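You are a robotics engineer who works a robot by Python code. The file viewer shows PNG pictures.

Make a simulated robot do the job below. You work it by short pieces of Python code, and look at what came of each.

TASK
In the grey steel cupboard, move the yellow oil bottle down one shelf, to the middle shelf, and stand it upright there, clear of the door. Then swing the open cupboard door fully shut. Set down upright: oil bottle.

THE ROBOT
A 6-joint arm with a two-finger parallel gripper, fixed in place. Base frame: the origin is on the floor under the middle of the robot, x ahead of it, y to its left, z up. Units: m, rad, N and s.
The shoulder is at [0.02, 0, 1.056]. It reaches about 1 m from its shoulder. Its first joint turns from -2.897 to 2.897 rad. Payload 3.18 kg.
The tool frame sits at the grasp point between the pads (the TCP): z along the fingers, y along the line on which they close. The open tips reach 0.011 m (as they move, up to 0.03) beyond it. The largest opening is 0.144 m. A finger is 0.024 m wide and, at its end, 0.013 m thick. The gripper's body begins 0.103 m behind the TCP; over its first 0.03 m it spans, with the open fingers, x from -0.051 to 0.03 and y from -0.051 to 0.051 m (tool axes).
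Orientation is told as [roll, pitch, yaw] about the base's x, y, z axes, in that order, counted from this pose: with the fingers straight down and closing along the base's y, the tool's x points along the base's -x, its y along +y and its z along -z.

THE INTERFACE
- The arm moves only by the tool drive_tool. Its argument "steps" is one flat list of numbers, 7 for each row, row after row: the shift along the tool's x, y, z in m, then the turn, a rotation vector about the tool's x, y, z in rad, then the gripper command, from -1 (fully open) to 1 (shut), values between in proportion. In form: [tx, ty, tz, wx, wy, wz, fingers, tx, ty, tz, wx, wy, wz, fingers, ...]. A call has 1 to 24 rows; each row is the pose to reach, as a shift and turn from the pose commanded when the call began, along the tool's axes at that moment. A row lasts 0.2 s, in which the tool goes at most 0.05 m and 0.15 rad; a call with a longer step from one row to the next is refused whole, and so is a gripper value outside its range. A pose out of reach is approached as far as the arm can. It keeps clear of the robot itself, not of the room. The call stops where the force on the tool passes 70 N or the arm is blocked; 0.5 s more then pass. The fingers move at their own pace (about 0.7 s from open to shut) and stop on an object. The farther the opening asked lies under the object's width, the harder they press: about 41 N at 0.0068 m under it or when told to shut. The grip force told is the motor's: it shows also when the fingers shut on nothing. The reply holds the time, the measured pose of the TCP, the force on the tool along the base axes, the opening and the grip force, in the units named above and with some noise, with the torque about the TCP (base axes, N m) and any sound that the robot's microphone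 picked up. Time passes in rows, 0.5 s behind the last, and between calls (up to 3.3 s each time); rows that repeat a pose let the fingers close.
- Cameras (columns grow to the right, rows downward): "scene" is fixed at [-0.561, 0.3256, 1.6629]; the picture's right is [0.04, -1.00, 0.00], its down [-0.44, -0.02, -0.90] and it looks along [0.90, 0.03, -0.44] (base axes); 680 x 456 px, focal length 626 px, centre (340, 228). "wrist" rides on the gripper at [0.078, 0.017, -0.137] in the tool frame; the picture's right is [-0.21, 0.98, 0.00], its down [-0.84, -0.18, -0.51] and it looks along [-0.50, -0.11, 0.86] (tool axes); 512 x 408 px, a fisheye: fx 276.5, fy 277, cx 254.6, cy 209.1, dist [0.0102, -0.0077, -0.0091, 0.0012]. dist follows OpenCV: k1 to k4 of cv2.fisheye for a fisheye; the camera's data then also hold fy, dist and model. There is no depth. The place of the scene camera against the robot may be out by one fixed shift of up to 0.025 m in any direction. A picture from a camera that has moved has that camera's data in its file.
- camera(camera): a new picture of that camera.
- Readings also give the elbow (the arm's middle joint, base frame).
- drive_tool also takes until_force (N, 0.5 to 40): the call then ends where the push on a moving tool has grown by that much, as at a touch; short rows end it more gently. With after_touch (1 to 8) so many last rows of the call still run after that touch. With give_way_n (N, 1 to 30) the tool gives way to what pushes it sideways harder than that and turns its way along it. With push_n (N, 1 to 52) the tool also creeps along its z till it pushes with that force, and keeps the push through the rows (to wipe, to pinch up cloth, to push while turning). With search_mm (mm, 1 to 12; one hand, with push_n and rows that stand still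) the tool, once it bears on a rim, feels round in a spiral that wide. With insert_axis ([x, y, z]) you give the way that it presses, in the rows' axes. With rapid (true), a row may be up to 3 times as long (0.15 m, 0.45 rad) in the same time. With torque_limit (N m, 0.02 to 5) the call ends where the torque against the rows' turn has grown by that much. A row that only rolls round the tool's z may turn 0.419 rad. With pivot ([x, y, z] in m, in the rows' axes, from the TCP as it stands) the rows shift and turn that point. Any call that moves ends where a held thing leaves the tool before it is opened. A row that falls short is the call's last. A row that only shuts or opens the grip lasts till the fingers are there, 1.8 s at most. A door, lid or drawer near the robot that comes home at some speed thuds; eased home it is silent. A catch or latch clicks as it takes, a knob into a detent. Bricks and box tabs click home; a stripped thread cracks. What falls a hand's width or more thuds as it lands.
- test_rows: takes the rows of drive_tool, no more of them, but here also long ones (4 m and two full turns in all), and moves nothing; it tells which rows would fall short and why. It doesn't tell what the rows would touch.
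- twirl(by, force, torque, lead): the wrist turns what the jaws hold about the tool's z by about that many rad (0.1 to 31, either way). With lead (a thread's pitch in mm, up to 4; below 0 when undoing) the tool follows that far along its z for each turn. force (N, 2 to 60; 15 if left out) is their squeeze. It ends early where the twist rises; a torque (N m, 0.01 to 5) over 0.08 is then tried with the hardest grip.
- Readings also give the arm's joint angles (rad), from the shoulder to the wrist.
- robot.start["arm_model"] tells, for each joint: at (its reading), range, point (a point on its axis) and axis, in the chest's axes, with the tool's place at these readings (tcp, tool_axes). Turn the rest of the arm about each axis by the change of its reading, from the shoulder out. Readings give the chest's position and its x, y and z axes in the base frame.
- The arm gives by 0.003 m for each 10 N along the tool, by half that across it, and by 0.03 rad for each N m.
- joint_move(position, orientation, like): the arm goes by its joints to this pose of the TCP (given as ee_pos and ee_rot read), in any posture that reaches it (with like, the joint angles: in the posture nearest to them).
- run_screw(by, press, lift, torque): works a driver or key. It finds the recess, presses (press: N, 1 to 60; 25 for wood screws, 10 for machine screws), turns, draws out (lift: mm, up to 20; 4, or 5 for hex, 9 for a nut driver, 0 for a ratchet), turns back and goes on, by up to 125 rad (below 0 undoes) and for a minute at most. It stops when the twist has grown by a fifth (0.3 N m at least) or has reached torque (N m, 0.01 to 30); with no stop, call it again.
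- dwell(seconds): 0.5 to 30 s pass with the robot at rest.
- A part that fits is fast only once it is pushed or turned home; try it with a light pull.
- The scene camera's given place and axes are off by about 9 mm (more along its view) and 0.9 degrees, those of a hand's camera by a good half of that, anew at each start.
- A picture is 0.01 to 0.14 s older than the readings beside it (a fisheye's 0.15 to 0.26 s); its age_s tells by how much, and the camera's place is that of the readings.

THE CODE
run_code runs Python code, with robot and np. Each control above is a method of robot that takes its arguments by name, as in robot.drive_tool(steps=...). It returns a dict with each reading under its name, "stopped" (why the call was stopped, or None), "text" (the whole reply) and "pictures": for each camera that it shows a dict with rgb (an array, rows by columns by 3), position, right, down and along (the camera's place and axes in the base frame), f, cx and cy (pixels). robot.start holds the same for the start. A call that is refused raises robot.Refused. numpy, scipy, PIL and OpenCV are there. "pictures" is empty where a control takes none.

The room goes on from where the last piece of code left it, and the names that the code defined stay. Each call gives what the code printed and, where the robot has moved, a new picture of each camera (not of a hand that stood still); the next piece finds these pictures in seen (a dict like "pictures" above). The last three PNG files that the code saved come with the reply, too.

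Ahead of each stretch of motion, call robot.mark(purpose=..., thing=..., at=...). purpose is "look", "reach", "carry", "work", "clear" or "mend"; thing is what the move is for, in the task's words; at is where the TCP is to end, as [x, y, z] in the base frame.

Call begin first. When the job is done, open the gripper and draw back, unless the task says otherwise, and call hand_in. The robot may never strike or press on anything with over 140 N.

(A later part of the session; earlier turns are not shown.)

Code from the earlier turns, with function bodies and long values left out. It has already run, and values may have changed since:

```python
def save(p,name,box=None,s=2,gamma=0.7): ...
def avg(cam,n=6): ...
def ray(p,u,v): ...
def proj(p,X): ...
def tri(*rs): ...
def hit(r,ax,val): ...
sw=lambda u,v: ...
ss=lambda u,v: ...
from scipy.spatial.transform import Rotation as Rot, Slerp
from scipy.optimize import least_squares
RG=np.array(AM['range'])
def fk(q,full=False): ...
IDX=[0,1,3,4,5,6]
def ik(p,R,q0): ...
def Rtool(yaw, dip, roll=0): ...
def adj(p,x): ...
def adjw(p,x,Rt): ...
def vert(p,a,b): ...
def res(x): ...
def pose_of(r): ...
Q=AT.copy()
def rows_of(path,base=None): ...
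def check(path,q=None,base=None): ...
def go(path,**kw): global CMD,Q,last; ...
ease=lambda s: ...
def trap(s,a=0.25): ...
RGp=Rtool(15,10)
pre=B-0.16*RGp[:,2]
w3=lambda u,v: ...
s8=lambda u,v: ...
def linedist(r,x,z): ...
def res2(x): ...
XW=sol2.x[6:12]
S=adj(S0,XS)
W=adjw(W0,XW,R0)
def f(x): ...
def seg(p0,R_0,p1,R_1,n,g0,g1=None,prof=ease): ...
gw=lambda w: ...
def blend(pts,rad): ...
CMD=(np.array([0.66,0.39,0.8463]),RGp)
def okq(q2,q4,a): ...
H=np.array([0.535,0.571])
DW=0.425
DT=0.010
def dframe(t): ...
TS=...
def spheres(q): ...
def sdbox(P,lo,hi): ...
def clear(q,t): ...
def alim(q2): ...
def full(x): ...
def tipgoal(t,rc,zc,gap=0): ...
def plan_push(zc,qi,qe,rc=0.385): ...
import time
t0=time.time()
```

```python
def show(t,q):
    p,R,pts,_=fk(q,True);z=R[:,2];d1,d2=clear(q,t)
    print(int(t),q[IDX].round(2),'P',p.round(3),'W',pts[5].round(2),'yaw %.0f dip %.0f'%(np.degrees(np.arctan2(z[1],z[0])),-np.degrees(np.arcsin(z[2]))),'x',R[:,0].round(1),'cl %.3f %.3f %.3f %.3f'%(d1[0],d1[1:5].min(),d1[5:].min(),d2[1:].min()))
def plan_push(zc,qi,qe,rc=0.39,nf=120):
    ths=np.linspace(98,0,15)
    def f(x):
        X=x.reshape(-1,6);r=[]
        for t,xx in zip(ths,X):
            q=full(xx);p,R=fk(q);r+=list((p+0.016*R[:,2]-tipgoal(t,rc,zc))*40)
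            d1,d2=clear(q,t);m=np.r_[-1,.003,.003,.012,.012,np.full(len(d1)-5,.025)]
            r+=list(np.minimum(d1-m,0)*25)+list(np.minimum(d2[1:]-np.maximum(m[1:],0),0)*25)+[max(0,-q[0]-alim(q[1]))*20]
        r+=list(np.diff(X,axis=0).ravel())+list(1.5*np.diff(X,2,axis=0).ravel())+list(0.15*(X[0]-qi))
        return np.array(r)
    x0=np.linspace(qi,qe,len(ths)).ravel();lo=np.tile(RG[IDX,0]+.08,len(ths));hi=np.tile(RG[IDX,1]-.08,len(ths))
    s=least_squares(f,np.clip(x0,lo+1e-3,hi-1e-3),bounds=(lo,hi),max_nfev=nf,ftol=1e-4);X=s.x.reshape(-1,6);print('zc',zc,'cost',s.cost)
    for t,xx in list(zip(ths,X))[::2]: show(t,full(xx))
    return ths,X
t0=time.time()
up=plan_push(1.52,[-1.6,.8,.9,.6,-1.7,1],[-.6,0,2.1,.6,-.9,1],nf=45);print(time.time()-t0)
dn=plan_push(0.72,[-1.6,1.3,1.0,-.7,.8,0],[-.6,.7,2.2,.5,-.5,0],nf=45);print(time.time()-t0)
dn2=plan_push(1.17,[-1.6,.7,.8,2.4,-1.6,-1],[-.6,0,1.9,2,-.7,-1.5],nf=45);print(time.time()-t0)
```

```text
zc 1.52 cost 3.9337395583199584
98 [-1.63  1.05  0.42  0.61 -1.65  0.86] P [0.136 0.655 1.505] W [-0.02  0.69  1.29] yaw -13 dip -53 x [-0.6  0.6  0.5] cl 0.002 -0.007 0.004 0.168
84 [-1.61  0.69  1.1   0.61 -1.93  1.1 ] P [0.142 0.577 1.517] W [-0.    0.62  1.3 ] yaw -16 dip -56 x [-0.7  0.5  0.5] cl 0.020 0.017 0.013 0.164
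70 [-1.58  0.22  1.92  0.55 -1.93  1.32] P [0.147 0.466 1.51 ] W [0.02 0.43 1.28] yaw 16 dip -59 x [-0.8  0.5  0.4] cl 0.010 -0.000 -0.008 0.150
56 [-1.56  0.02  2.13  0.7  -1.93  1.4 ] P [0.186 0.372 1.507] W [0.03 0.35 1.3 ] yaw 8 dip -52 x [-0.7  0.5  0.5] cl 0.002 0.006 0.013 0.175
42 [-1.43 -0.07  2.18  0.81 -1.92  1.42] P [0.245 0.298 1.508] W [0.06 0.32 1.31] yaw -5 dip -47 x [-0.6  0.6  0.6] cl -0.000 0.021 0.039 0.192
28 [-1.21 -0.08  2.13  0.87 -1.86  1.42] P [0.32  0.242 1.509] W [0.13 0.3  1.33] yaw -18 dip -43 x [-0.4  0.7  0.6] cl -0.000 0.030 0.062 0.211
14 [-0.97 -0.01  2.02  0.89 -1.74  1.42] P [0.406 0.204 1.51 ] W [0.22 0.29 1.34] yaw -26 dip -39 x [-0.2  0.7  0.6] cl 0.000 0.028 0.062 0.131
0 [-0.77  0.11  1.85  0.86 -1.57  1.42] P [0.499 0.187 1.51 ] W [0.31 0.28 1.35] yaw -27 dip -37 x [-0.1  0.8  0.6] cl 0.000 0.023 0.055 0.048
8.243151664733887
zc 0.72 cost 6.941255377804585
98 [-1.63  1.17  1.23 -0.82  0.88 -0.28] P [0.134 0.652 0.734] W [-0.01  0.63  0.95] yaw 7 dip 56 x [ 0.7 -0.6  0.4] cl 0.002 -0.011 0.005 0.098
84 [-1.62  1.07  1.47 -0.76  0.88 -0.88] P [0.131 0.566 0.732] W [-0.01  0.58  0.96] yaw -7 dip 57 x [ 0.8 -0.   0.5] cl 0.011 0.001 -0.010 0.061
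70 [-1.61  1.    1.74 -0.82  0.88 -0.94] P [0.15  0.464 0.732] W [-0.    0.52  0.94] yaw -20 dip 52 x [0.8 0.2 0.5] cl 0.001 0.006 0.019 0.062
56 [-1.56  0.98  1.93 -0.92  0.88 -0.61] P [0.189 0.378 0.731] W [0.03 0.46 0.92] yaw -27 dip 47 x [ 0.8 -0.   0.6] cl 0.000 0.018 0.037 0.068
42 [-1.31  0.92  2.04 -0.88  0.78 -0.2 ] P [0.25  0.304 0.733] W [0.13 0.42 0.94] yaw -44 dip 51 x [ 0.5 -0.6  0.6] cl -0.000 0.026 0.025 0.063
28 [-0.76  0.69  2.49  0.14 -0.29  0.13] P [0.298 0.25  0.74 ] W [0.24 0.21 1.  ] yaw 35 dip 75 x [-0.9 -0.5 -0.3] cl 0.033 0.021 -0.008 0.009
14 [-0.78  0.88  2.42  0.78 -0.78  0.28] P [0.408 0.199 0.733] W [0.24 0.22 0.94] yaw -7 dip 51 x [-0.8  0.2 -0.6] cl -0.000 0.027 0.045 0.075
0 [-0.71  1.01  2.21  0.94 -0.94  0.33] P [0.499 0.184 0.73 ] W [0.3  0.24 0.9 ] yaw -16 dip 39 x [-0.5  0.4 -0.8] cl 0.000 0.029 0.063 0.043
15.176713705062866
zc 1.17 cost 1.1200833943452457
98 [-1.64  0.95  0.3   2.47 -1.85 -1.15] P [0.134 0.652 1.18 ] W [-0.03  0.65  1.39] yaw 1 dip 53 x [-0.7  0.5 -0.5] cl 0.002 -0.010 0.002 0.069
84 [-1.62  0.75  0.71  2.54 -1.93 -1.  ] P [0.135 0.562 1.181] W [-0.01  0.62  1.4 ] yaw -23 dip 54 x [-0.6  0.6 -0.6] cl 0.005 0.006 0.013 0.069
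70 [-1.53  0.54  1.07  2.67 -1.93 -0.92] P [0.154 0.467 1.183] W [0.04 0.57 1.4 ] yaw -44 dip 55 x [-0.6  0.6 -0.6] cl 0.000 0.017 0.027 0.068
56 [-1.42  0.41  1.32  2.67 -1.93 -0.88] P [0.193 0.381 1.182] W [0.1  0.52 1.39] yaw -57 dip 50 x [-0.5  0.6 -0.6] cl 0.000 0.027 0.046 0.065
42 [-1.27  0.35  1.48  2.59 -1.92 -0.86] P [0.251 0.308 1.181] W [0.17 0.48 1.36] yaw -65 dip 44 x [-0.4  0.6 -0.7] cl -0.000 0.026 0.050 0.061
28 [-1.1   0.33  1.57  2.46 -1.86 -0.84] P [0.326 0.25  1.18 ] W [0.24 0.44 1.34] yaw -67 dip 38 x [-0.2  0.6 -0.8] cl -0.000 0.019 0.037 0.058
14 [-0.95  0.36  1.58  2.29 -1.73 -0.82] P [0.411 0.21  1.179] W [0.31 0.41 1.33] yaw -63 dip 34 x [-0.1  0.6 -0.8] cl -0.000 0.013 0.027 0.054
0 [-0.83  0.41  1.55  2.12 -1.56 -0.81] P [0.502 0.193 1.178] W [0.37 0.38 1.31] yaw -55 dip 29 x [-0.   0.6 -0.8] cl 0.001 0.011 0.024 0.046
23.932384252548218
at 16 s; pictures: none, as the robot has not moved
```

```python
for x in (0.10,0.11,0.12): print(hit(ray(S,111,0),0,x),hit(ray(S,95,0),0,x),hit(ray(S,180,455),0,x),hit(ray(S,168.5,455),0,x))
def plan_push(zc,qi,qe,rc=0.39,nf=120,t0=95):
    ths=np.linspace(t0,0,15)
    def f(x):
        X=x.reshape(-1,6);r=[]
        for t,xx in zip(ths,X):
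            q=full(xx);p,R=fk(q);r+=list((p+0.016*R[:,2]-tipgoal(t,rc,zc))*40)
            d1,d2=clear(q,t);m=np.r_[-1,.003,.003,.012,.012,np.full(len(d1)-5,.035)]
            r+=list(np.minimum(d1-m,0)*15)+list(np.minimum(d2[1:]-np.maximum(m[1:],0),0)*15)+[max(0,-q[0]-alim(q[1]))*20,max(0,q[5]+0.6)*5]
        r+=list(np.diff(X,axis=0).ravel())+list(2.5*np.diff(X,2,axis=0).ravel())+list(0.05*(X[0]-qi))+list(0.15*(X[-1]-qe))
        return np.array(r)
    x0=np.linspace(qi,qe,len(ths)).ravel();lo=np.tile(RG[IDX,0]+.08,len(ths));hi=np.tile(RG[IDX,1]-.08,len(ths));lo[2::6]=0.65
    s=least_squares(f,np.clip(x0,lo+1e-3,hi-1e-3),bounds=(lo,hi),max_nfev=nf,ftol=1e-4);X=s.x.reshape(-1,6);print('zc',zc,'cost',s.cost)
    for t,xx in list(zip(ths,X))[::2]: show(t,full(xx))
    return ths,X
A1=plan_push(0.86,[-1.6,1.1,.9,2.4,-1.3,-1.2],[-.8,.6,2.1,1.5,-.8,-1.0],nf=50)
A2=plan_push(1.16,[-1.6,.8,.7,2.4,-1.7,-1.2],[-.8,.3,1.8,1.9,-1.1,-1.0],nf=50)
```

```text
[0.1    0.5845 1.5674] [0.1    0.6009 1.5674] [0.1    0.5861 0.9371] [0.1    0.6031 0.9366]
[0.11   0.5883 1.5663] [0.11   0.6049 1.5662] [0.11   0.5898 0.9265] [0.11   0.6071 0.926 ]
[0.12   0.592  1.5651] [0.12   0.6089 1.565 ] [0.12   0.5936 0.9158] [0.12   0.6111 0.9153]
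zc 0.86 cost 0.2638956251764454
95 [-1.62  1.25  0.65  2.55 -1.64 -2.92] P [0.138 0.635 0.872] W [-0.01  0.72  1.07] yaw -28 dip 50 x [-0.2 -1.   0.2] cl 0.001 0.010 0.018 0.023
81 [-1.61  1.2   0.86  2.58 -1.79 -2.84] P [0.137 0.546 0.87 ] W [-0.01  0.69  1.04] yaw -46 dip 39 x [-0.3 -0.8  0.5] cl 0.000 0.027 0.058 0.033
67 [-1.57  1.19  1.09  2.58 -1.88 -2.76] P [0.157 0.458 0.867] W [0.02 0.66 0.98] yaw -56 dip 24 x [-0.5 -0.6  0.6] cl -0.000 0.039 0.048 0.063
54 [-1.47  1.21  1.3   2.55 -1.92 -2.68] P [0.197 0.377 0.863] W [0.08 0.61 0.91] yaw -63 dip 11 x [-0.6 -0.4  0.7] cl -0.000 0.041 0.061 0.057
40 [-1.34  1.23  1.46  2.46 -1.91 -2.6 ] P [0.256 0.306 0.86 ] W [0.15 0.55 0.87] yaw -67 dip 2 x [-0.7 -0.3  0.7] cl -0.000 0.037 0.090 0.073
27 [-1.18  1.23  1.56  2.3  -1.85 -2.51] P [0.329 0.25  0.859] W [0.23 0.49 0.85] yaw -67 dip -2 x [-0.7 -0.3  0.6] cl -0.000 0.030 0.065 0.100
13 [-1.02  1.21  1.6   2.1  -1.77 -2.43] P [0.413 0.212 0.86 ] W [0.29 0.45 0.85] yaw -63 dip -1 x [-0.8 -0.4  0.5] cl -0.000 0.023 0.044 0.099
0 [-0.9   1.19  1.6   1.86 -1.65 -2.35] P [0.501 0.194 0.86 ] W [0.35 0.41 0.87] yaw -56 dip 1 x [-0.7 -0.5  0.4] cl 0.001 0.020 0.032 0.055
zc 1.16 cost 0.9384025655236564
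95 [-1.64  0.79  0.65  2.51 -1.72 -1.01] P [0.135 0.632 1.171] W [-0.02  0.63  1.39] yaw -1 dip 54 x [-0.7  0.6 -0.5] cl 0.002 -0.013 -0.002 0.059
81 [-1.6   0.7   0.81  2.58 -1.91 -0.92] P [0.137 0.543 1.171] W [0.   0.62 1.39] yaw -29 dip 55 x [-0.6  0.6 -0.6] cl 0.002 0.008 0.015 0.059
67 [-1.52  0.53  1.12  2.66 -1.93 -0.86] P [0.158 0.454 1.173] W [0.05 0.57 1.38] yaw -47 dip 53 x [-0.5  0.6 -0.6] cl 0.000 0.020 0.036 0.057
54 [-1.42  0.42  1.37  2.65 -1.92 -0.83] P [0.199 0.372 1.172] W [0.1  0.52 1.37] yaw -58 dip 47 x [-0.5  0.6 -0.7] cl -0.000 0.030 0.053 0.054
40 [-1.28  0.35  1.53  2.56 -1.89 -0.81] P [0.257 0.302 1.171] W [0.17 0.48 1.35] yaw -63 dip 41 x [-0.3  0.6 -0.8] cl -0.000 0.027 0.054 0.050
27 [-1.12  0.33  1.63  2.42 -1.81 -0.8 ] P [0.33  0.247 1.169] W [0.23 0.44 1.32] yaw -64 dip 36 x [-0.2  0.5 -0.8] cl -0.000 0.021 0.043 0.047
13 [-0.97  0.35  1.66  2.24 -1.68 -0.79] P [0.413 0.209 1.168] W [0.3  0.41 1.31] yaw -59 dip 31 x [-0.1  0.5 -0.8] cl -0.000 0.016 0.036 0.042
0 [-0.85  0.39  1.65  2.06 -1.51 -0.78] P [0.501 0.192 1.167] W [0.35 0.38 1.29] yaw -51 dip 26 x [-0.   0.5 -0.9] cl 0.001 0.014 0.033 0.037
at 16 s; pictures: none, as the robot has not moved
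```

```python
from scipy.interpolate import PchipInterpolator,CubicSpline
kt=[0,20,40,60,80,95,100]
fy=PchipInterpolator(kt,[-20,-33,-44,-48,-42,-27,-20]);fd=PchipInterpolator(kt,[10,12,18,28,42,51,53])
def pushpose(t,rc=0.387,zc=0.86):
    R=Rtool(float(fy(max(t,0))),float(fd(max(t,0))));return tipgoal(t,rc,zc)-0.016*R[:,2],R
q=np.array([-1.6,1.2,0,.7,2.5,-1.6,-1.5])
for t in [98,95,93.5,90,85,80,70,60,50,40,30,20,10,0]:
    q,e=ik(*pushpose(t),q);show(min(t,93.5),q)
    if t==98:qc=q.copy()
TH0=93.5
pa=CMD[0]-0.13*RGp[:,2];qa,_=ik(pa,RGp,Q);qb,_=ik(pa+0.03*RGp[:,2],RGp,Q)
def plan_free(qb,qa,qc,n=22):
    def f(x):
        X=np.vstack([qb[IDX],qa[IDX],x.reshape(-1,6),qc[IDX]]);r=[];T=[]
        for i,xx in enumerate(X):
            q=full(xx);p,R=fk(q);T.append(p)
            if 2<=i<len(X)-1:
                d1,d2=clear(q,TH0);m=0.04 if i<len(X)-3 else 0.028
                r+=list(np.minimum(d1-m,0)*20)+list(np.minimum(d2-(0.035 if i>3 else 0),0)*20)+[max(0,-q[0]-alim(q[1]))*40,max(0,q[5]+0.45)*3]
        w=np.array([2,2,1.5,.7,1,.5])
        return np.r_[r,(np.diff(X,axis=0)*w).ravel(),(2*np.diff(X,2,axis=0)*w).ravel(),5*np.diff(T,axis=0).ravel(),10*np.diff(T,2,axis=0).ravel()]
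    via=np.array([qa[IDX],[-1.3,.8,2.3,1.6,-.6,-.7],[-1.6,.9,1.7,2.7,-.6,-1.4],[-1.61,1.2,.8,2.78,-1.2,-1.5],qc[IDX]])
    x0=PchipInterpolator([0,.3,.6,.9,1],via)(np.linspace(0,1,n+2)[1:-1]).ravel()
    lo=np.tile(RG[IDX,0]+.06,n);hi=np.tile(RG[IDX,1]-.06,n)
    s=least_squares(f,np.clip(x0,lo+1e-3,hi-1e-3),bounds=(lo,hi),max_nfev=50,ftol=1e-4);print(s.cost)
    return np.vstack([qa[IDX],s.x.reshape(-1,6),qc[IDX]])
XF=plan_free(qb,qa,qc)
for xx in XF: show(TH0,full(xx))
```

```text
93 [-1.6   1.24  0.64  2.55 -1.58 -1.04] P [0.146 0.652 0.873] W [-0.    0.72  1.08] yaw -23 dip 52 x [-0.7  0.3 -0.6] cl 0.030 0.025 0.017 0.020
93 [-1.61  1.2   0.72  2.56 -1.59 -0.96] P [0.143 0.633 0.872] W [-0.01  0.71  1.08] yaw -27 dip 51 x [-0.7  0.4 -0.6] cl 0.010 0.007 0.014 0.019
93 [-1.61  1.19  0.76  2.56 -1.59 -0.92] P [0.141 0.624 0.872] W [-0.01  0.71  1.08] yaw -29 dip 50 x [-0.7  0.4 -0.6] cl 0.000 -0.001 0.013 0.021
90 [-1.61  1.16  0.84  2.57 -1.61 -0.83] P [0.139 0.601 0.872] W [-0.01  0.7   1.07] yaw -33 dip 48 x [-0.6  0.4 -0.7] cl -0.000 0.004 0.021 0.021
85 [-1.61  1.13  0.95  2.58 -1.63 -0.73] P [0.139 0.568 0.871] W [-0.01  0.68  1.06] yaw -38 dip 45 x [-0.6  0.4 -0.7] cl -0.000 0.011 0.033 0.023
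80 [-1.61  1.09  1.07  2.58 -1.63 -0.64] P [0.141 0.535 0.871] W [-0.01  0.67  1.05] yaw -42 dip 42 x [-0.5  0.4 -0.7] cl 0.000 0.018 0.046 0.027
70 [-1.6   1.03  1.29  2.56 -1.62 -0.51] P [0.154 0.471 0.869] W [0.   0.63 1.02] yaw -46 dip 35 x [-0.4  0.4 -0.8] cl 0.000 0.029 0.067 0.040
60 [-1.57  0.99  1.5   2.51 -1.59 -0.41] P [0.178 0.409 0.868] W [0.02 0.58 0.99] yaw -48 dip 28 x [-0.3  0.3 -0.9] cl 0.000 0.037 0.067 0.055
50 [-1.52  0.96  1.71  2.41 -1.52 -0.33] P [0.213 0.351 0.866] W [0.04 0.53 0.97] yaw -47 dip 22 x [-0.3  0.3 -0.9] cl 0.000 0.041 0.096 0.068
40 [-1.46  0.94  1.89  2.28 -1.45 -0.25] P [0.257 0.301 0.865] W [0.07 0.48 0.95] yaw -44 dip 18 x [-0.2  0.2 -1. ] cl 0.000 0.043 0.107 0.078
30 [-1.36  0.94  2.05  2.08 -1.39 -0.14] P [0.309 0.258 0.864] W [0.11 0.42 0.93] yaw -39 dip 14 x [-0.2  0.2 -1. ] cl 0.000 0.042 0.106 0.085
20 [-1.23  0.95  2.17  1.81 -1.37 -0.02] P [0.367 0.224 0.863] W [0.15 0.37 0.92] yaw -33 dip 12 x [-0.2  0.1 -1. ] cl 0.000 0.041 0.104 0.088
10 [-1.06  0.96  2.23  1.52 -1.39  0.05] P [0.43  0.201 0.863] W [0.2  0.32 0.91] yaw -27 dip 11 x [-0.2  0.1 -1. ] cl 0.000 0.039 0.101 0.090
0 [-0.88  0.97  2.24  1.22 -1.42  0.06] P [0.496 0.189 0.863] W [0.25 0.28 0.91] yaw -20 dip 10 x [-0.2  0.1 -1. ] cl 0.000 0.038 0.097 0.054
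1.1595878847522931
93 [-0.83  0.96  2.16  0.57 -1.37 -0.01] P [0.536 0.357 0.869] W [0.28 0.29 0.92] yaw 15 dip 10 x [-0.2 -0.  -1. ] cl 0.187 0.185 0.178 0.035
93 [-0.9   0.94  2.2   0.66 -1.36 -0.04] P [0.509 0.357 0.865] W [0.26 0.3  0.92] yaw 14 dip 12 x [-0.2 -0.1 -1. ] cl 0.186 0.185 0.175 0.062
93 [-0.98  0.92  2.22  0.77 -1.3  -0.11] P [0.481 0.363 0.857] W [0.23 0.31 0.93] yaw 12 dip 15 x [-0.2 -0.2 -1. ] cl 0.183 0.180 0.166 0.090
93 [-1.06  0.9   2.22  0.9  -1.22 -0.19] P [0.451 0.37  0.846] W [0.2  0.33 0.93] yaw 10 dip 19 x [-0.3 -0.2 -0.9] cl 0.178 0.171 0.153 0.119
93 [-1.15  0.89  2.21  1.04 -1.13 -0.29] P [0.42  0.38  0.834] W [0.18 0.35 0.94] yaw 7 dip 24 x [-0.4 -0.3 -0.9] cl 0.171 0.161 0.139 0.151
93 [-1.23  0.87  2.18  1.19 -1.03 -0.4 ] P [0.385 0.39  0.821] W [0.15 0.37 0.95] yaw 5 dip 29 x [-0.4 -0.3 -0.8] cl 0.163 0.150 0.125 0.166
93 [-1.3   0.86  2.15  1.35 -0.94 -0.51] P [0.347 0.402 0.808] W [0.13 0.39 0.96] yaw 3 dip 34 x [-0.5 -0.4 -0.8] cl 0.155 0.138 0.110 0.146
93 [-1.37  0.84  2.11  1.51 -0.85 -0.63] P [0.307 0.415 0.795] W [0.1  0.41 0.97] yaw 1 dip 40 x [-0.6 -0.4 -0.7] cl 0.145 0.126 0.096 0.129
93 [-1.43  0.83  2.07  1.68 -0.77 -0.74] P [0.265 0.428 0.783] W [0.08 0.43 0.97] yaw -0 dip 46 x [-0.7 -0.4 -0.6] cl 0.134 0.114 0.083 0.118
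93 [-1.49  0.83  2.03  1.85 -0.69 -0.85] P [0.222 0.443 0.772] W [0.06 0.44 0.98] yaw -0 dip 52 x [-0.7 -0.4 -0.6] cl 0.123 0.101 0.070 0.108
93 [-1.53  0.82  1.99  2.02 -0.62 -0.96] P [0.179 0.459 0.763] W [0.04 0.46 0.99] yaw 0 dip 58 x [-0.8 -0.4 -0.5] cl 0.109 0.088 0.056 0.102
93 [-1.57  0.83  1.94  2.19 -0.56 -1.06] P [0.137 0.477 0.755] W [0.02 0.47 0.99] yaw 2 dip 64 x [-0.8 -0.3 -0.4] cl 0.093 0.073 0.043 0.101
93 [-1.6   0.84  1.89  2.36 -0.51 -1.14] P [0.099 0.499 0.749] W [0.01 0.49 1.  ] yaw 7 dip 70 x [-0.9 -0.3 -0.3] cl 0.073 0.063 0.038 0.103
93 [-1.61  0.85  1.83  2.52 -0.47 -1.19] P [0.068 0.526 0.747] W [-0.   0.5  1. ] yaw 17 dip 74 x [-0.9 -0.2 -0.3] cl 0.057 0.057 0.038 0.104
93 [-1.61  0.87  1.75  2.67 -0.45 -1.22] P [0.048 0.557 0.747] W [-0.    0.53  1.01] yaw 32 dip 77 x [-1.  -0.1 -0.2] cl 0.052 0.057 0.038 0.100
93 [-1.62  0.9   1.66  2.77 -0.46 -1.22] P [0.036 0.592 0.751] W [-0.    0.55  1.01] yaw 46 dip 77 x [-1.  -0.  -0.2] cl 0.058 0.063 0.031 0.092
93 [-1.62  0.94  1.54  2.8  -0.51 -1.23] P [0.035 0.626 0.759] W [-0.01  0.58  1.02] yaw 50 dip 76 x [-1.   0.  -0.2] cl 0.063 0.064 0.031 0.088
93 [-1.62  0.97  1.41  2.8  -0.61 -1.21] P [0.041 0.654 0.77 ] W [-0.01  0.61  1.03] yaw 45 dip 75 x [-1.   0.1 -0.2] cl 0.070 0.065 0.033 0.088
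93 [-1.61  1.01  1.28  2.8  -0.74 -1.17] P [0.05  0.671 0.783] W [-0.01  0.63  1.04] yaw 34 dip 75 x [-1.   0.1 -0.2] cl 0.074 0.066 0.039 0.084
93 [-1.61  1.05  1.14  2.79 -0.9  -1.12] P [0.062 0.679 0.798] W [-0.01  0.66  1.05] yaw 18 dip 74 x [-0.9  0.2 -0.2] cl 0.072 0.065 0.039 0.072
93 [-1.61  1.09  1.01  2.76 -1.07 -1.08] P [0.078 0.68  0.814] W [-0.01  0.68  1.07] yaw 3 dip 71 x [-0.9  0.3 -0.3] cl 0.064 0.059 0.038 0.059
93 [-1.61  1.14  0.89  2.7  -1.24 -1.06] P [0.098 0.675 0.832] W [-0.01  0.69  1.07] yaw -9 dip 66 x [-0.9  0.3 -0.4] cl 0.053 0.048 0.034 0.045
93 [-1.61  1.18  0.76  2.63 -1.41 -1.05] P [0.121 0.665 0.851] W [-0.01  0.71  1.08] yaw -17 dip 59 x [-0.8  0.3 -0.5] cl 0.043 0.035 0.027 0.033
93 [-1.6   1.24  0.64  2.55 -1.58 -1.04] P [0.146 0.652 0.873] W [-0.    0.72  1.08] yaw -23 dip 52 x [-0.7  0.3 -0.6] cl 0.030 0.025 0.017 0.020
at 16 s; pictures: none, as the robot has not moved
```

```python
def resample(poses,N,a=0.25,wr=0.2):
    P=np.array([p for p,R in poses]);Rs=Rot.from_matrix([R for p,R in poses])
    d=np.hypot(np.linalg.norm(np.diff(P,axis=0),axis=1),wr*(Rs[:-1].inv()*Rs[1:]).magnitude());L=np.r_[0,np.cumsum(d)];L/=L[-1]
    cs=CubicSpline(L,P);sl=Slerp(L,Rs)
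    return [(cs(s),sl(min(s,1)).as_matrix()) for s in [trap(i/N,a) for i in range(1,N+1)]]
poses=[(CMD[0]-d*RGp[:,2],RGp) for d in (0,0.035,0.07,0.10)]+[fk(full(x)) for x in XF[:11]]
rs=resample(poses,18);go_=gw(0.115)
path=[(*CMD,go_)]+[(p,R,float(np.interp(p[0],[0.25,0.53],[1,go_]))) for p,R in rs]
t=robot.test_rows(steps=rows_of(path))['text'];print(t)
if 'every row' in t:
    robot.mark(purpose='clear',thing='yellow oil bottle',at=[float(x) for x in path[-1][0]])
    go(path);S4=avg('scene',4);W4=avg('wrist',4);P4=pose_of(last);save(W4,'a.png',None,3,0.6);save(S4,'b.png',(240,220,460,380),5)
```

```text
every row is in reach
t: 20.5
ee_pos: [0.178, 0.4585, 0.7616]
ee_rot: [-0.224, -0.513, 0.445]
wrist_force: [0.0, -0.2, 0.5]
ft_torque: [0.0, 0.0, -0.01]
grip_width: 0.0
finger_force: 32.6
joint angles: [-1.532, 0.827, 0.0, 1.993, 2.005, -0.621, -0.949]
elbow: [0.0326, 0.3177, 1.2962]
joints allow a turn about the tool's z of: [3.84, -1.92]
chest position: [-0.0005, 0.0001, 1.0569]
chest axes: [[1.0, 0.0, 0.0], [0.0, 1.0, 0.0], [0.0, 0.0, 1.0]]
at 21 s; pictures: scene, wrist, a.png, b.png
```

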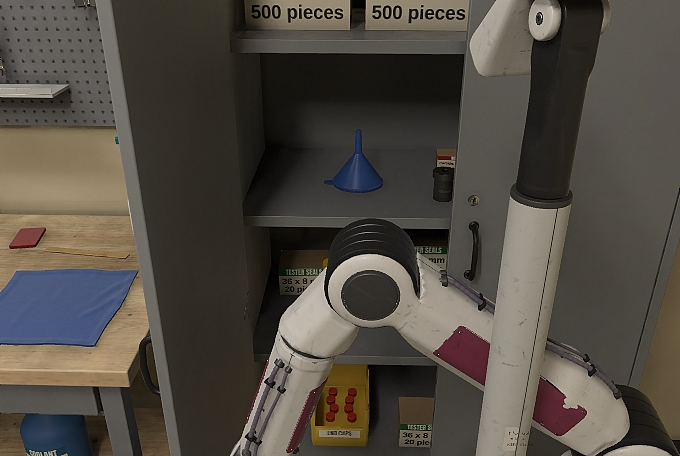

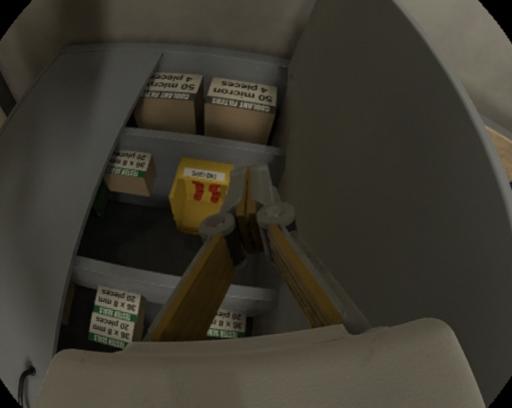

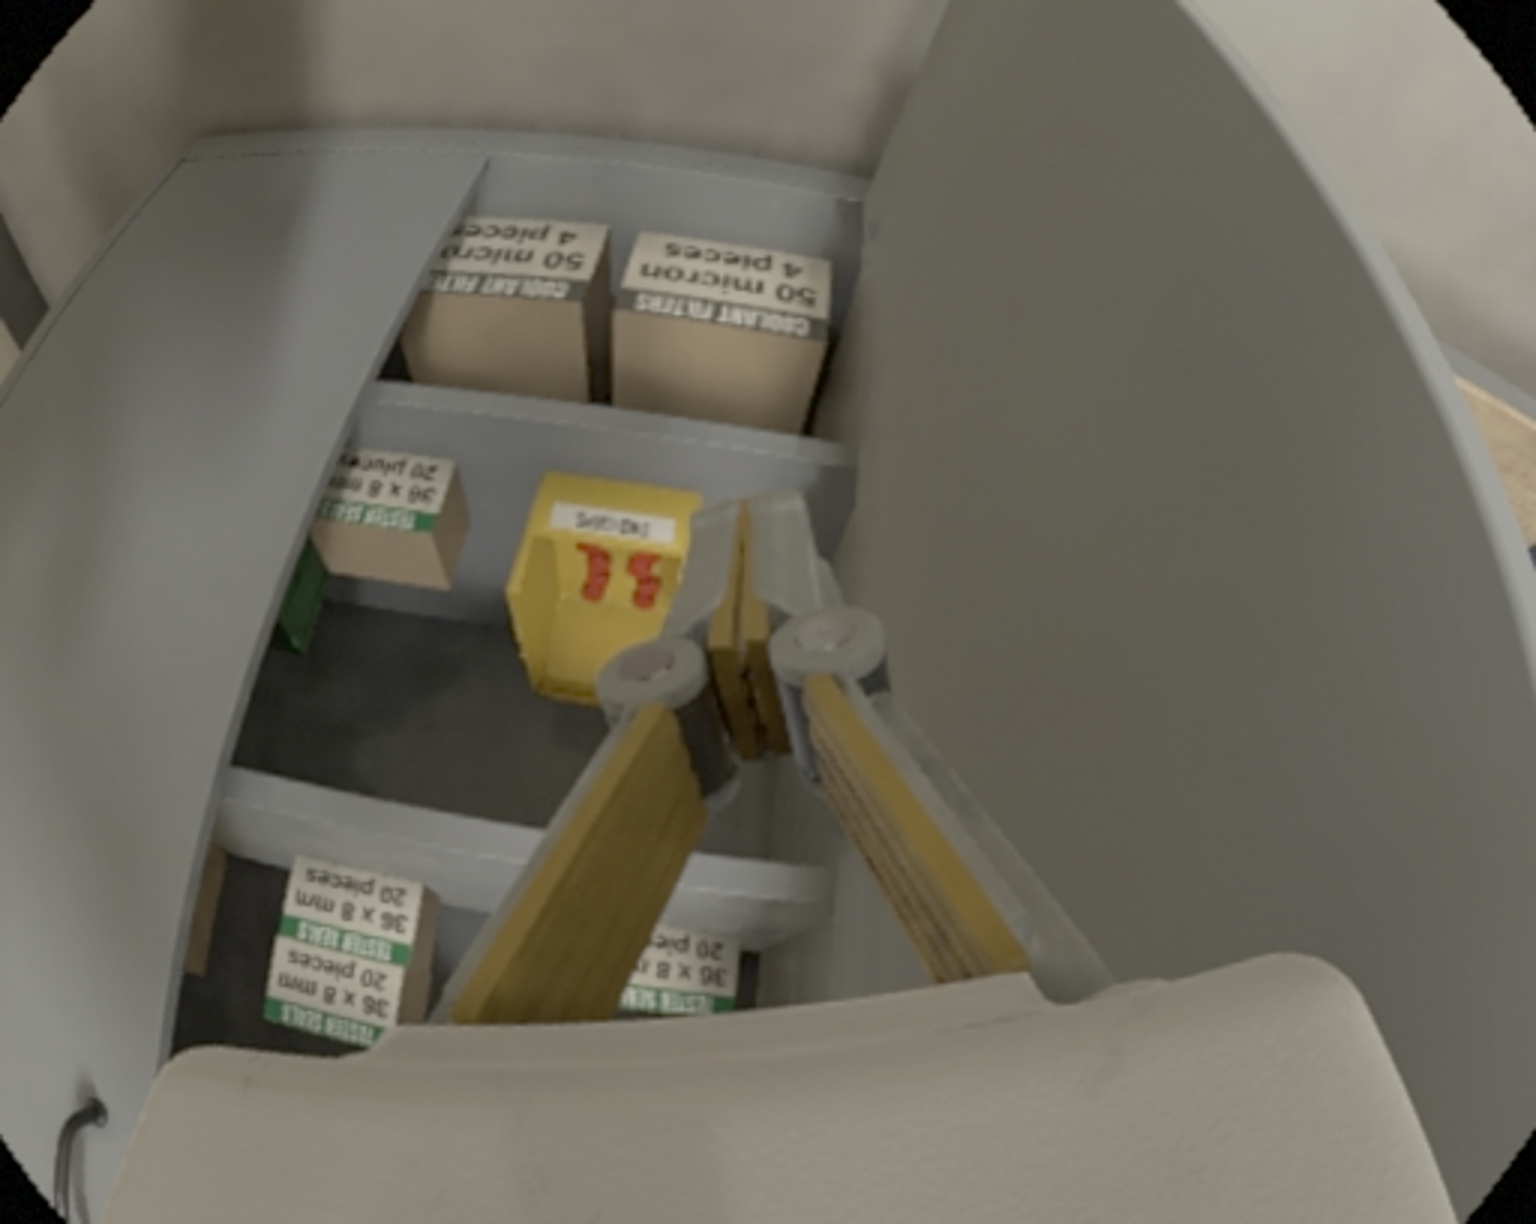

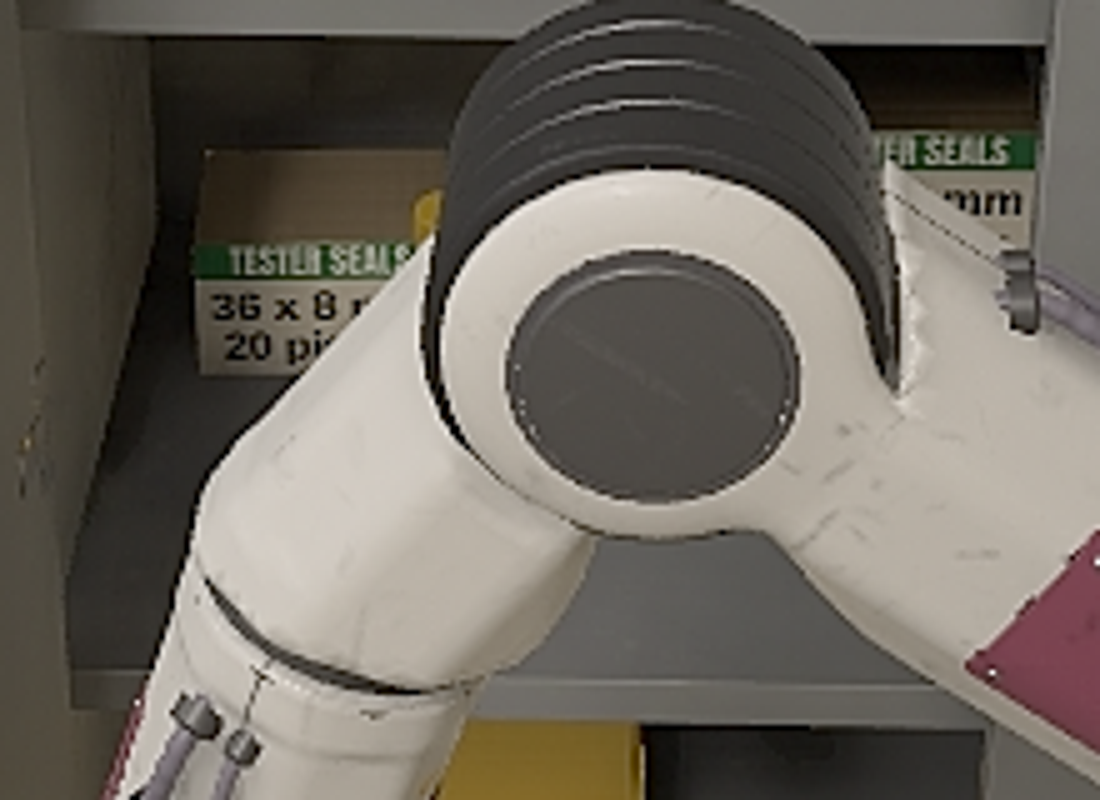

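```python
Wd=adjw(W4,XW,P4[1]);print(Wd['position'])
print('inner',[hit(ray(Wd,*w3(*a)),1,0.589) for a in [(1172,0),(1300,165),(1400,320),(1500,560)]])
print('outer',[hit(ray(Wd,*w3(*a)),1,0.606) for a in [(1195,0),(1310,148),(1440,340)]])
print('right door bottom corners',tri(ray(Wd,*w3(486,157)),ray(W,282.5,101.5)),tri(ray(Wd,*w3(188,158)),ray(W,174,126)))
print('handle foot',tri(ray(Wd,*w3(97,1110)),ray(S,467,274)))
print('hinge side',tri(ray(Wd,*w3(864,201)),ray(W,385,87.5)))
```

```text
[0.0395 0.4457 0.8367]
inner [array([0.1105, 0.589 , 0.4965]), array([0.1117, 0.589 , 0.6308]), array([0.1106, 0.589 , 0.6986]), array([0.1121, 0.589 , 0.7619])]
outer [array([0.1096, 0.606 , 0.4787]), array([0.1131, 0.606 , 0.606 ]), array([0.111 , 0.606 , 0.6969])]
right door bottom corners (array([0.5273, 0.1483, 0.0679]), [0.0031, 0.0031]) (array([ 0.531 , -0.2793,  0.0439]), [0.0006, 0.0006])
handle foot (array([0.54  , 0.1016, 0.9886]), [0.0026, 0.0026])
hinge side (array([0.5286, 0.5589, 0.0596]), [0.0049, 0.0049])
at 21 s; pictures: none, as the robot has not moved
```

```python
ZC=0.848
poses=[fk(full(x)) for x in XF[10:]];n=len(poses)
poses=[(p-[0,0,0.012*(i/(n-1))**2],R) for i,(p,R) in enumerate(poses)]
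path=[(p,R,1) for p,R in resample(poses,16)]
t=robot.test_rows(steps=rows_of(path))['text'];print(t)
if 'every row' in t:
    robot.mark(purpose='reach',thing='open cupboard door',at=[float(x) for x in path[-1][0]])
    go(path);S5=avg('scene',4);W5=avg('wrist',4);P5=pose_of(last);save(W5,'a.png',None,2,0.6);save(S5,'b.png',(0,200,460,456),3)
```

```text
every row is in reach
Traceback (most recent call last):
  File "code22", line 9, in <module>
    go(path);S5=avg('scene',4);W5=avg('wrist',4);P5=pose_of(last);save(W5,'a.png',None,2,0.6);save(S5,'b.png',(0,200,460,456),3)
    ~~^^^^^^
  File "code6", line 16, in go
    last=robot.drive_tool(steps=rows_of(path),**kw);print(last['text'])
Refused: row 11 steps farther than a row can; nothing moved
at 21 s; pictures: scene, wrist
```

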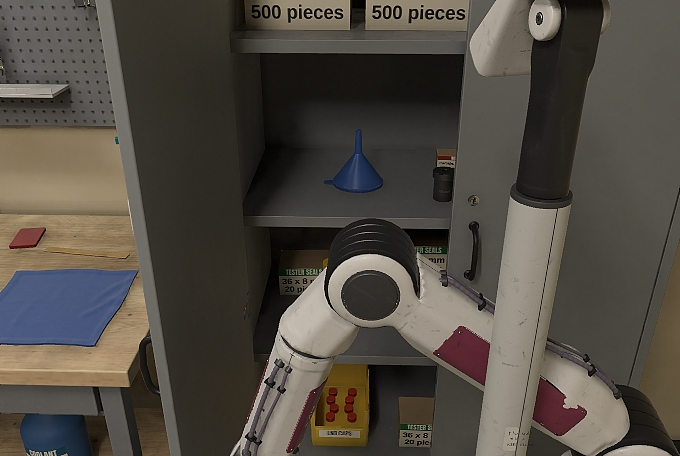

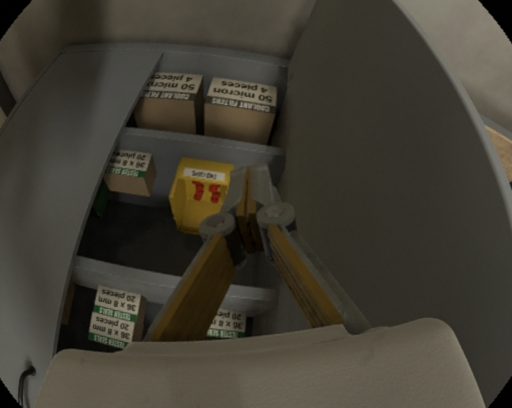

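```python
path=[(p,R,1) for p,R in resample(poses,20,wr=0.28)]
t=robot.test_rows(steps=rows_of(path))['text'];print(t)
if 'every row' in t:
    robot.mark(purpose='reach',thing='open cupboard door',at=[float(x) for x in path[-1][0]])
    go(path);S5=avg('scene',4);W5=avg('wrist',4);P5=pose_of(last);save(W5,'a.png',None,2,0.6);save(S5,'b.png',(0,200,460,456),3)
```

```text
every row is in reach
t: 24.9
ee_pos: [0.1462, 0.653, 0.8587]
ee_rot: [-0.006, -0.655, -0.395]
wrist_force: [-1.3, 0.2, -0.8]
ft_torque: [0.01, 0.0, -0.02]
grip_width: 0.0
finger_force: 32.4
joint angles: [-1.604, 1.253, 0.0, 0.646, 2.557, -1.557, -1.038]
elbow: [0.0074, 0.3836, 1.1449]
joints allow a turn about the tool's z of: [4.014, -1.92]
chest position: [-0.0005, 0.0001, 1.0569]
chest axes: [[1.0, 0.0, 0.0], [0.0, 1.0, 0.0], [0.0, 0.0, 1.0]]
at 25 s; pictures: scene, wrist, a.png, b.png
```

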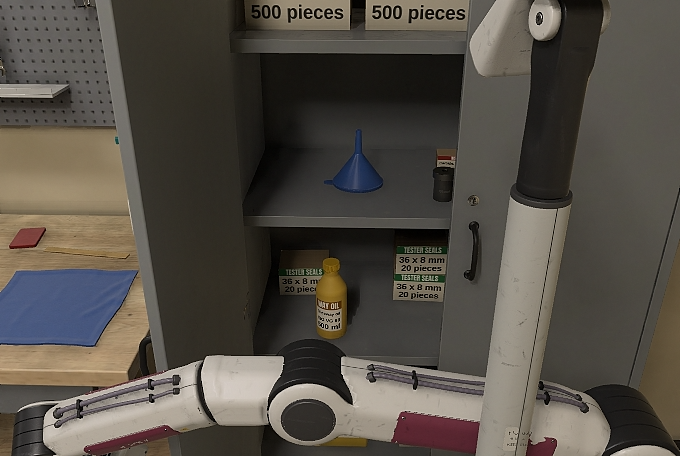

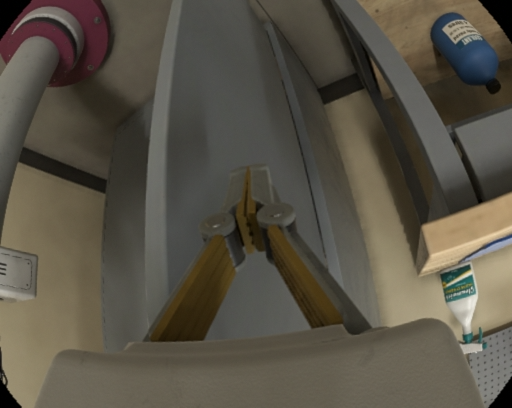

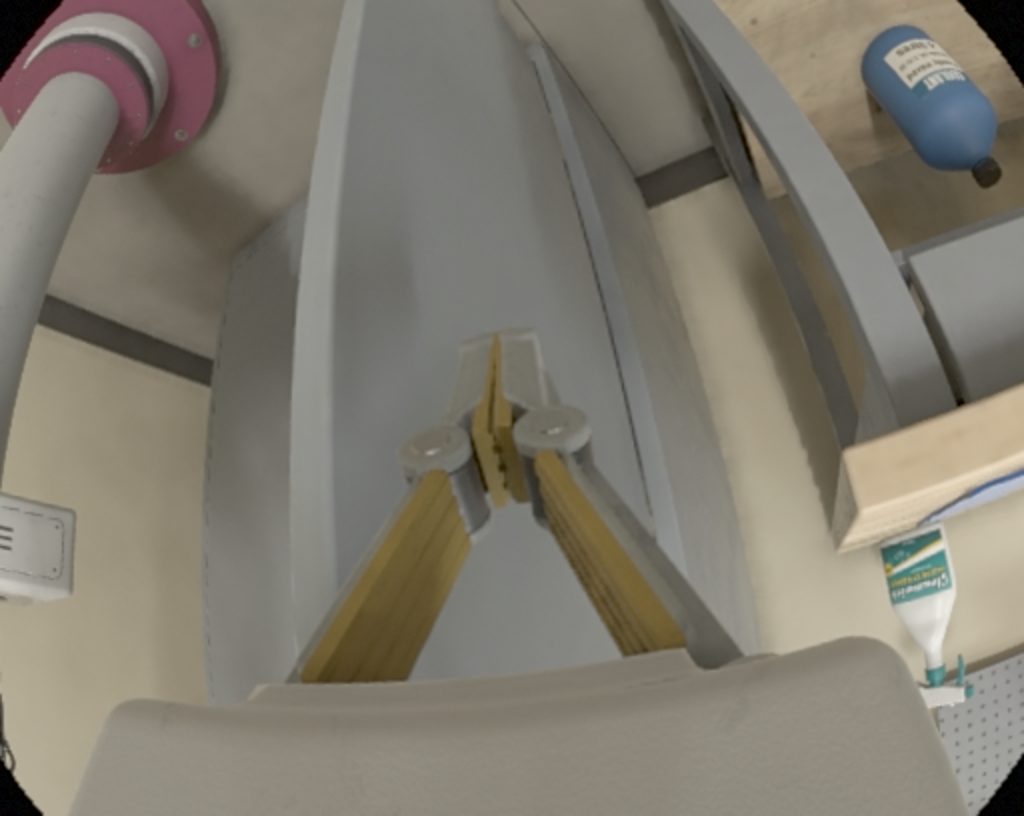

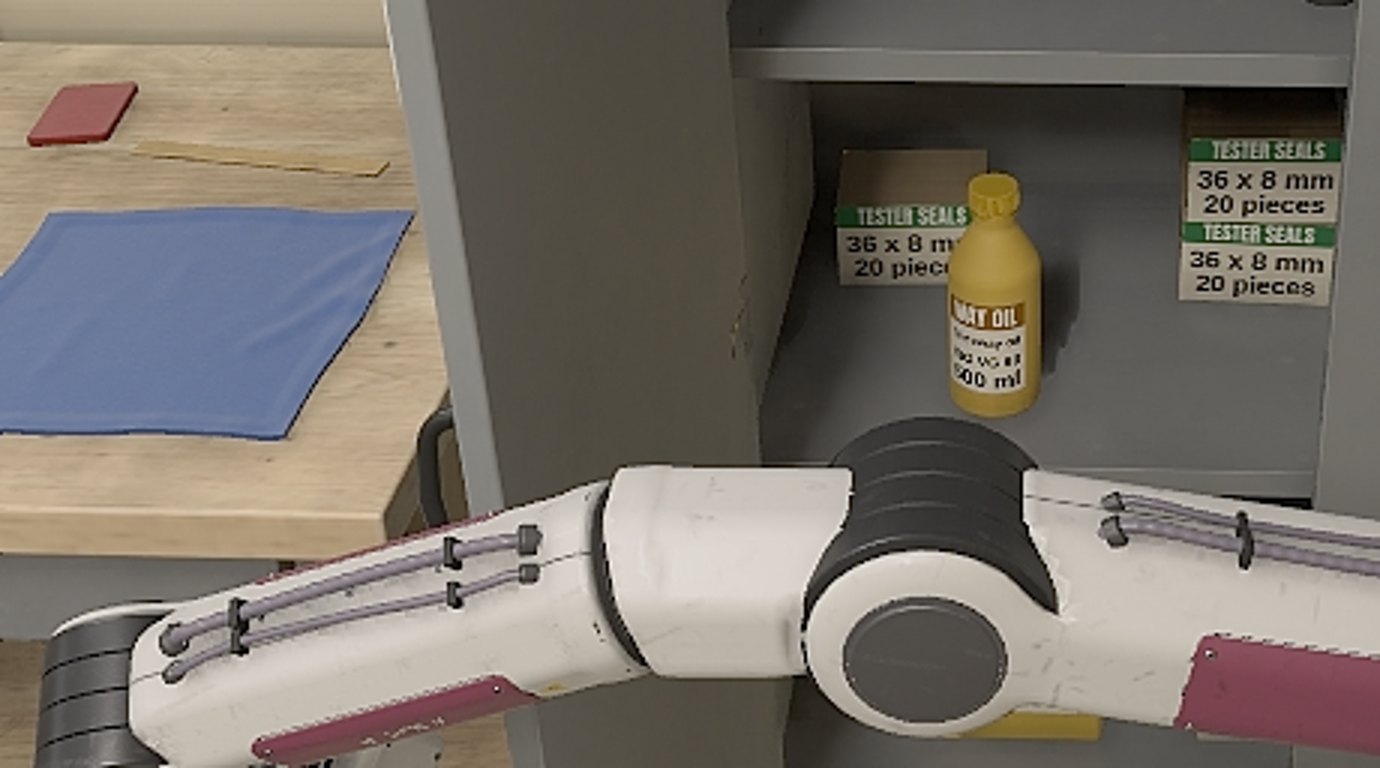

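```python
We=adjw(W5,XW,P5[1]);w2=lambda u,v:np.array([u/2-.5,v/2-.5])
print('hinge line',[hit(ray(We,*w2(*a)),0,0.528) for a in [(580,220),(618,360),(645,490)]],'side',[hit(ray(We,*w2(*a)),0,0.528) for a in [(600,215),(645,380)]])
print('edge outer',[hit(ray(We,*w2(*a)),0,0.111) for a in [(342,180),(334,450)]],'inner',[hit(ray(We,*w2(*a)),0,0.11) for a in [(311,180),(290,450)]])
print('bottle front',hit(ray(S,331.5,338),2,0.76))
N=24;path=[(*pushpose(98-(98-6)*trap(i/N,0.4),zc=ZC),1) for i in range(1,N+1)]
check(path);print(robot.test_rows(steps=rows_of(path))['text'])
```

```text
hinge line [array([0.528 , 0.572 , 0.4595]), array([0.528 , 0.5752, 0.6608]), array([0.528, 0.574, 0.803])] side [array([0.528 , 0.5985, 0.4659]), array([0.528 , 0.5986, 0.693 ])]
edge outer [array([0.111 , 0.6166, 0.7666]), array([0.111 , 0.6181, 0.8694])] inner [array([0.11  , 0.5987, 0.7532]), array([0.11  , 0.5994, 0.8644])]
bottle front [0.6278 0.3846 0.76  ]
[0.146 0.65  0.861] d 0.002 a 0.009 e 0.0000 [-1.6   1.25  0.66  2.55 -1.56 -1.02] W [-0.    0.72  1.07] fR [0.116 0.565 0.852] fL [0.188 0.73  0.852]
[0.144 0.644 0.861] d 0.007 a 0.025 e 0.0000 [-1.61  1.24  0.68  2.56 -1.57 -0.99] W [-0.01  0.71  1.07] fR [0.113 0.559 0.852] fL [0.188 0.723 0.852]
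[0.143 0.633 0.86 ] d 0.011 a 0.040 e 0.0000 [-1.61  1.22  0.73  2.56 -1.57 -0.95] W [-0.01  0.71  1.07] fR [0.108 0.55  0.852] fL [0.19  0.71  0.852]
[0.141 0.618 0.86 ] d 0.015 a 0.053 e 0.0000 [-1.61  1.2   0.78  2.56 -1.58 -0.89] W [-0.01  0.7   1.06] fR [0.102 0.537 0.852] fL [0.191 0.693 0.852]
[0.139 0.599 0.86 ] d 0.020 a 0.069 e 0.0000 [-1.61  1.18  0.85  2.57 -1.59 -0.82] W [-0.01  0.7   1.06] fR [0.096 0.52  0.852] fL [0.195 0.67  0.852]
[0.138 0.575 0.859] d 0.024 a 0.080 e 0.0000 [-1.61  1.15  0.92  2.58 -1.61 -0.74] W [-0.01  0.69  1.05] fR [0.09  0.499 0.852] fL [0.199 0.642 0.852]
[0.14  0.547 0.859] d 0.028 a 0.080 e 0.0000 [-1.61  1.12  1.02  2.58 -1.62 -0.66] W [-0.01  0.67  1.04] fR [0.087 0.473 0.851] fL [0.205 0.609 0.851]
[0.144 0.514 0.858] d 0.033 a 0.072 e 0.0000 [-1.61  1.09  1.15  2.57 -1.61 -0.58] W [-0.    0.65  1.03] fR [0.088 0.443 0.851] fL [0.212 0.573 0.851]
[0.152 0.477 0.857] d 0.037 a 0.083 e 0.0000 [-1.6   1.06  1.27  2.56 -1.61 -0.51] W [0.   0.63 1.01] fR [0.094 0.408 0.851] fL [0.223 0.534 0.851]
[0.165 0.438 0.856] d 0.042 a 0.085 e 0.0000 [-1.58  1.04  1.4   2.54 -1.6  -0.45] W [0.01 0.61 0.99] fR [0.105 0.37  0.851] fL [0.238 0.492 0.851]
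[0.183 0.399 0.855] d 0.043 a 0.070 e 0.0000 [-1.56  1.01  1.53  2.5  -1.57 -0.39] W [0.02 0.58 0.98] fR [0.123 0.332 0.85 ] fL [0.257 0.452 0.85 ]
[0.205 0.362 0.854] d 0.043 a 0.063 e 0.0000 [-1.54  0.99  1.66  2.44 -1.52 -0.34] W [0.04 0.54 0.96] fR [0.146 0.294 0.85 ] fL [0.278 0.416 0.85 ]
[0.231 0.328 0.854] d 0.043 a 0.062 e 0.0000 [-1.5   0.98  1.79  2.36 -1.48 -0.28] W [0.06 0.51 0.95] fR [0.174 0.258 0.85 ] fL [0.303 0.384 0.85 ]
[0.261 0.297 0.853] d 0.043 a 0.056 e 0.0000 [-1.45  0.97  1.89  2.26 -1.44 -0.22] W [0.08 0.47 0.93] fR [0.206 0.225 0.85 ] fL [0.331 0.355 0.85 ]
[0.293 0.269 0.852] d 0.042 a 0.063 e 0.0000 [-1.39  0.97  1.99  2.14 -1.4  -0.16] W [0.1  0.44 0.92] fR [0.242 0.195 0.849] fL [0.36  0.33  0.849]
[0.324 0.248 0.852] d 0.038 a 0.067 e 0.0000 [-1.33  0.97  2.07  2.01 -1.37 -0.09] W [0.12 0.41 0.91] fR [0.277 0.17  0.849] fL [0.387 0.312 0.849]
[0.353 0.231 0.851] d 0.034 a 0.059 e 0.0000 [-1.27  0.98  2.13  1.87 -1.36 -0.03] W [0.14 0.38 0.91] fR [0.311 0.151 0.849] fL [0.413 0.299 0.849]
[0.379 0.219 0.851] d 0.029 a 0.047 e 0.0000 [-1.2   0.98  2.17  1.75 -1.36  0.02] W [0.16 0.36 0.91] fR [0.341 0.136 0.849] fL [0.436 0.289 0.849]
[0.402 0.21  0.851] d 0.025 a 0.041 e 0.0000 [-1.14  0.99  2.2   1.65 -1.37  0.05] W [0.18 0.34 0.9 ] fR [0.367 0.126 0.849] fL [0.456 0.283 0.849]
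[0.422 0.204 0.851] d 0.020 a 0.034 e 0.0000 [-1.09  0.99  2.22  1.56 -1.38  0.07] W [0.19 0.32 0.9 ] fR [0.389 0.119 0.849] fL [0.473 0.278 0.849]
[0.437 0.199 0.851] d 0.016 a 0.027 e 0.0000 [-1.05  1.    2.22  1.49 -1.39  0.08] W [0.2  0.31 0.9 ] fR [0.407 0.114 0.849] fL [0.486 0.275 0.849]
[0.448 0.197 0.851] d 0.011 a 0.019 e 0.0000 [-1.02  1.    2.23  1.44 -1.4   0.08] W [0.21 0.31 0.9 ] fR [0.419 0.111 0.849] fL [0.495 0.274 0.849]
[0.454 0.195 0.851] d 0.007 a 0.012 e 0.0000 [-1.    1.    2.23  1.41 -1.4   0.09] W [0.22 0.3  0.9 ] fR [0.427 0.109 0.849] fL [0.501 0.273 0.849]
[0.456 0.195 0.851] d 0.002 a 0.004 e 0.0000 [-0.99  1.    2.23  1.4  -1.41  0.09] W [0.22 0.3  0.9 ] fR [0.429 0.108 0.849] fL [0.503 0.273 0.849]
every row is in reach
at 25 s; pictures: scene, wrist
```

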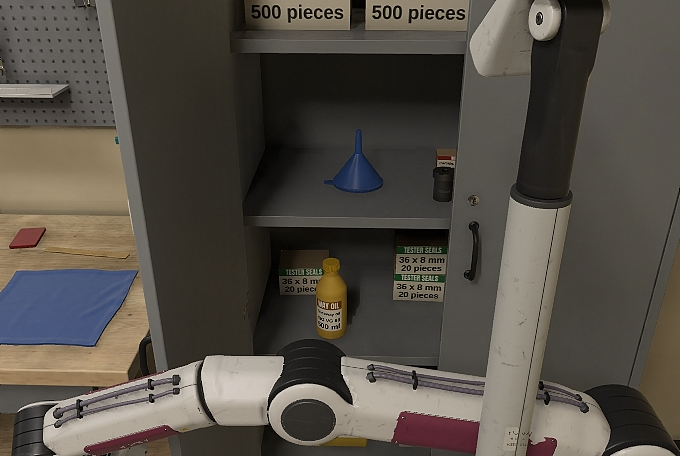

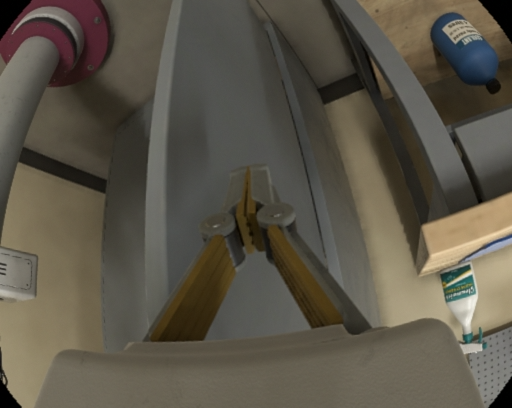

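```python
robot.mark(purpose='work',thing='open cupboard door',at=[float(x) for x in pushpose(0,zc=ZC)[0]])
go(path);S6=avg('scene',3);W6=avg('wrist',3);P6=pose_of(last);save(W6,'a.png',None,2,0.7);save(S6,'b.png',None,2)
```

```text
t: 30.1
ee_pos: [0.4568, 0.1942, 0.8489]
ee_rot: [0.001, -1.389, -0.426]
wrist_force: [-0.1, 0.3, -0.5]
ft_torque: [0.03, 0.0, 0.03]
grip_width: 0.0
finger_force: 32.3
joint angles: [-0.993, 1.002, 0.0, 2.225, 1.403, -1.403, 0.086]
elbow: [0.213, 0.2976, 1.2359]
joints allow a turn about the tool's z of: [2.793, -2.967]
chest position: [-0.0005, 0.0001, 1.0569]
chest axes: [[1.0, 0.0, 0.0], [0.0, 1.0, 0.0], [0.0, 0.0, 1.0]]
heard: click
at 30 s; pictures: scene, wrist, a.png, b.png
```

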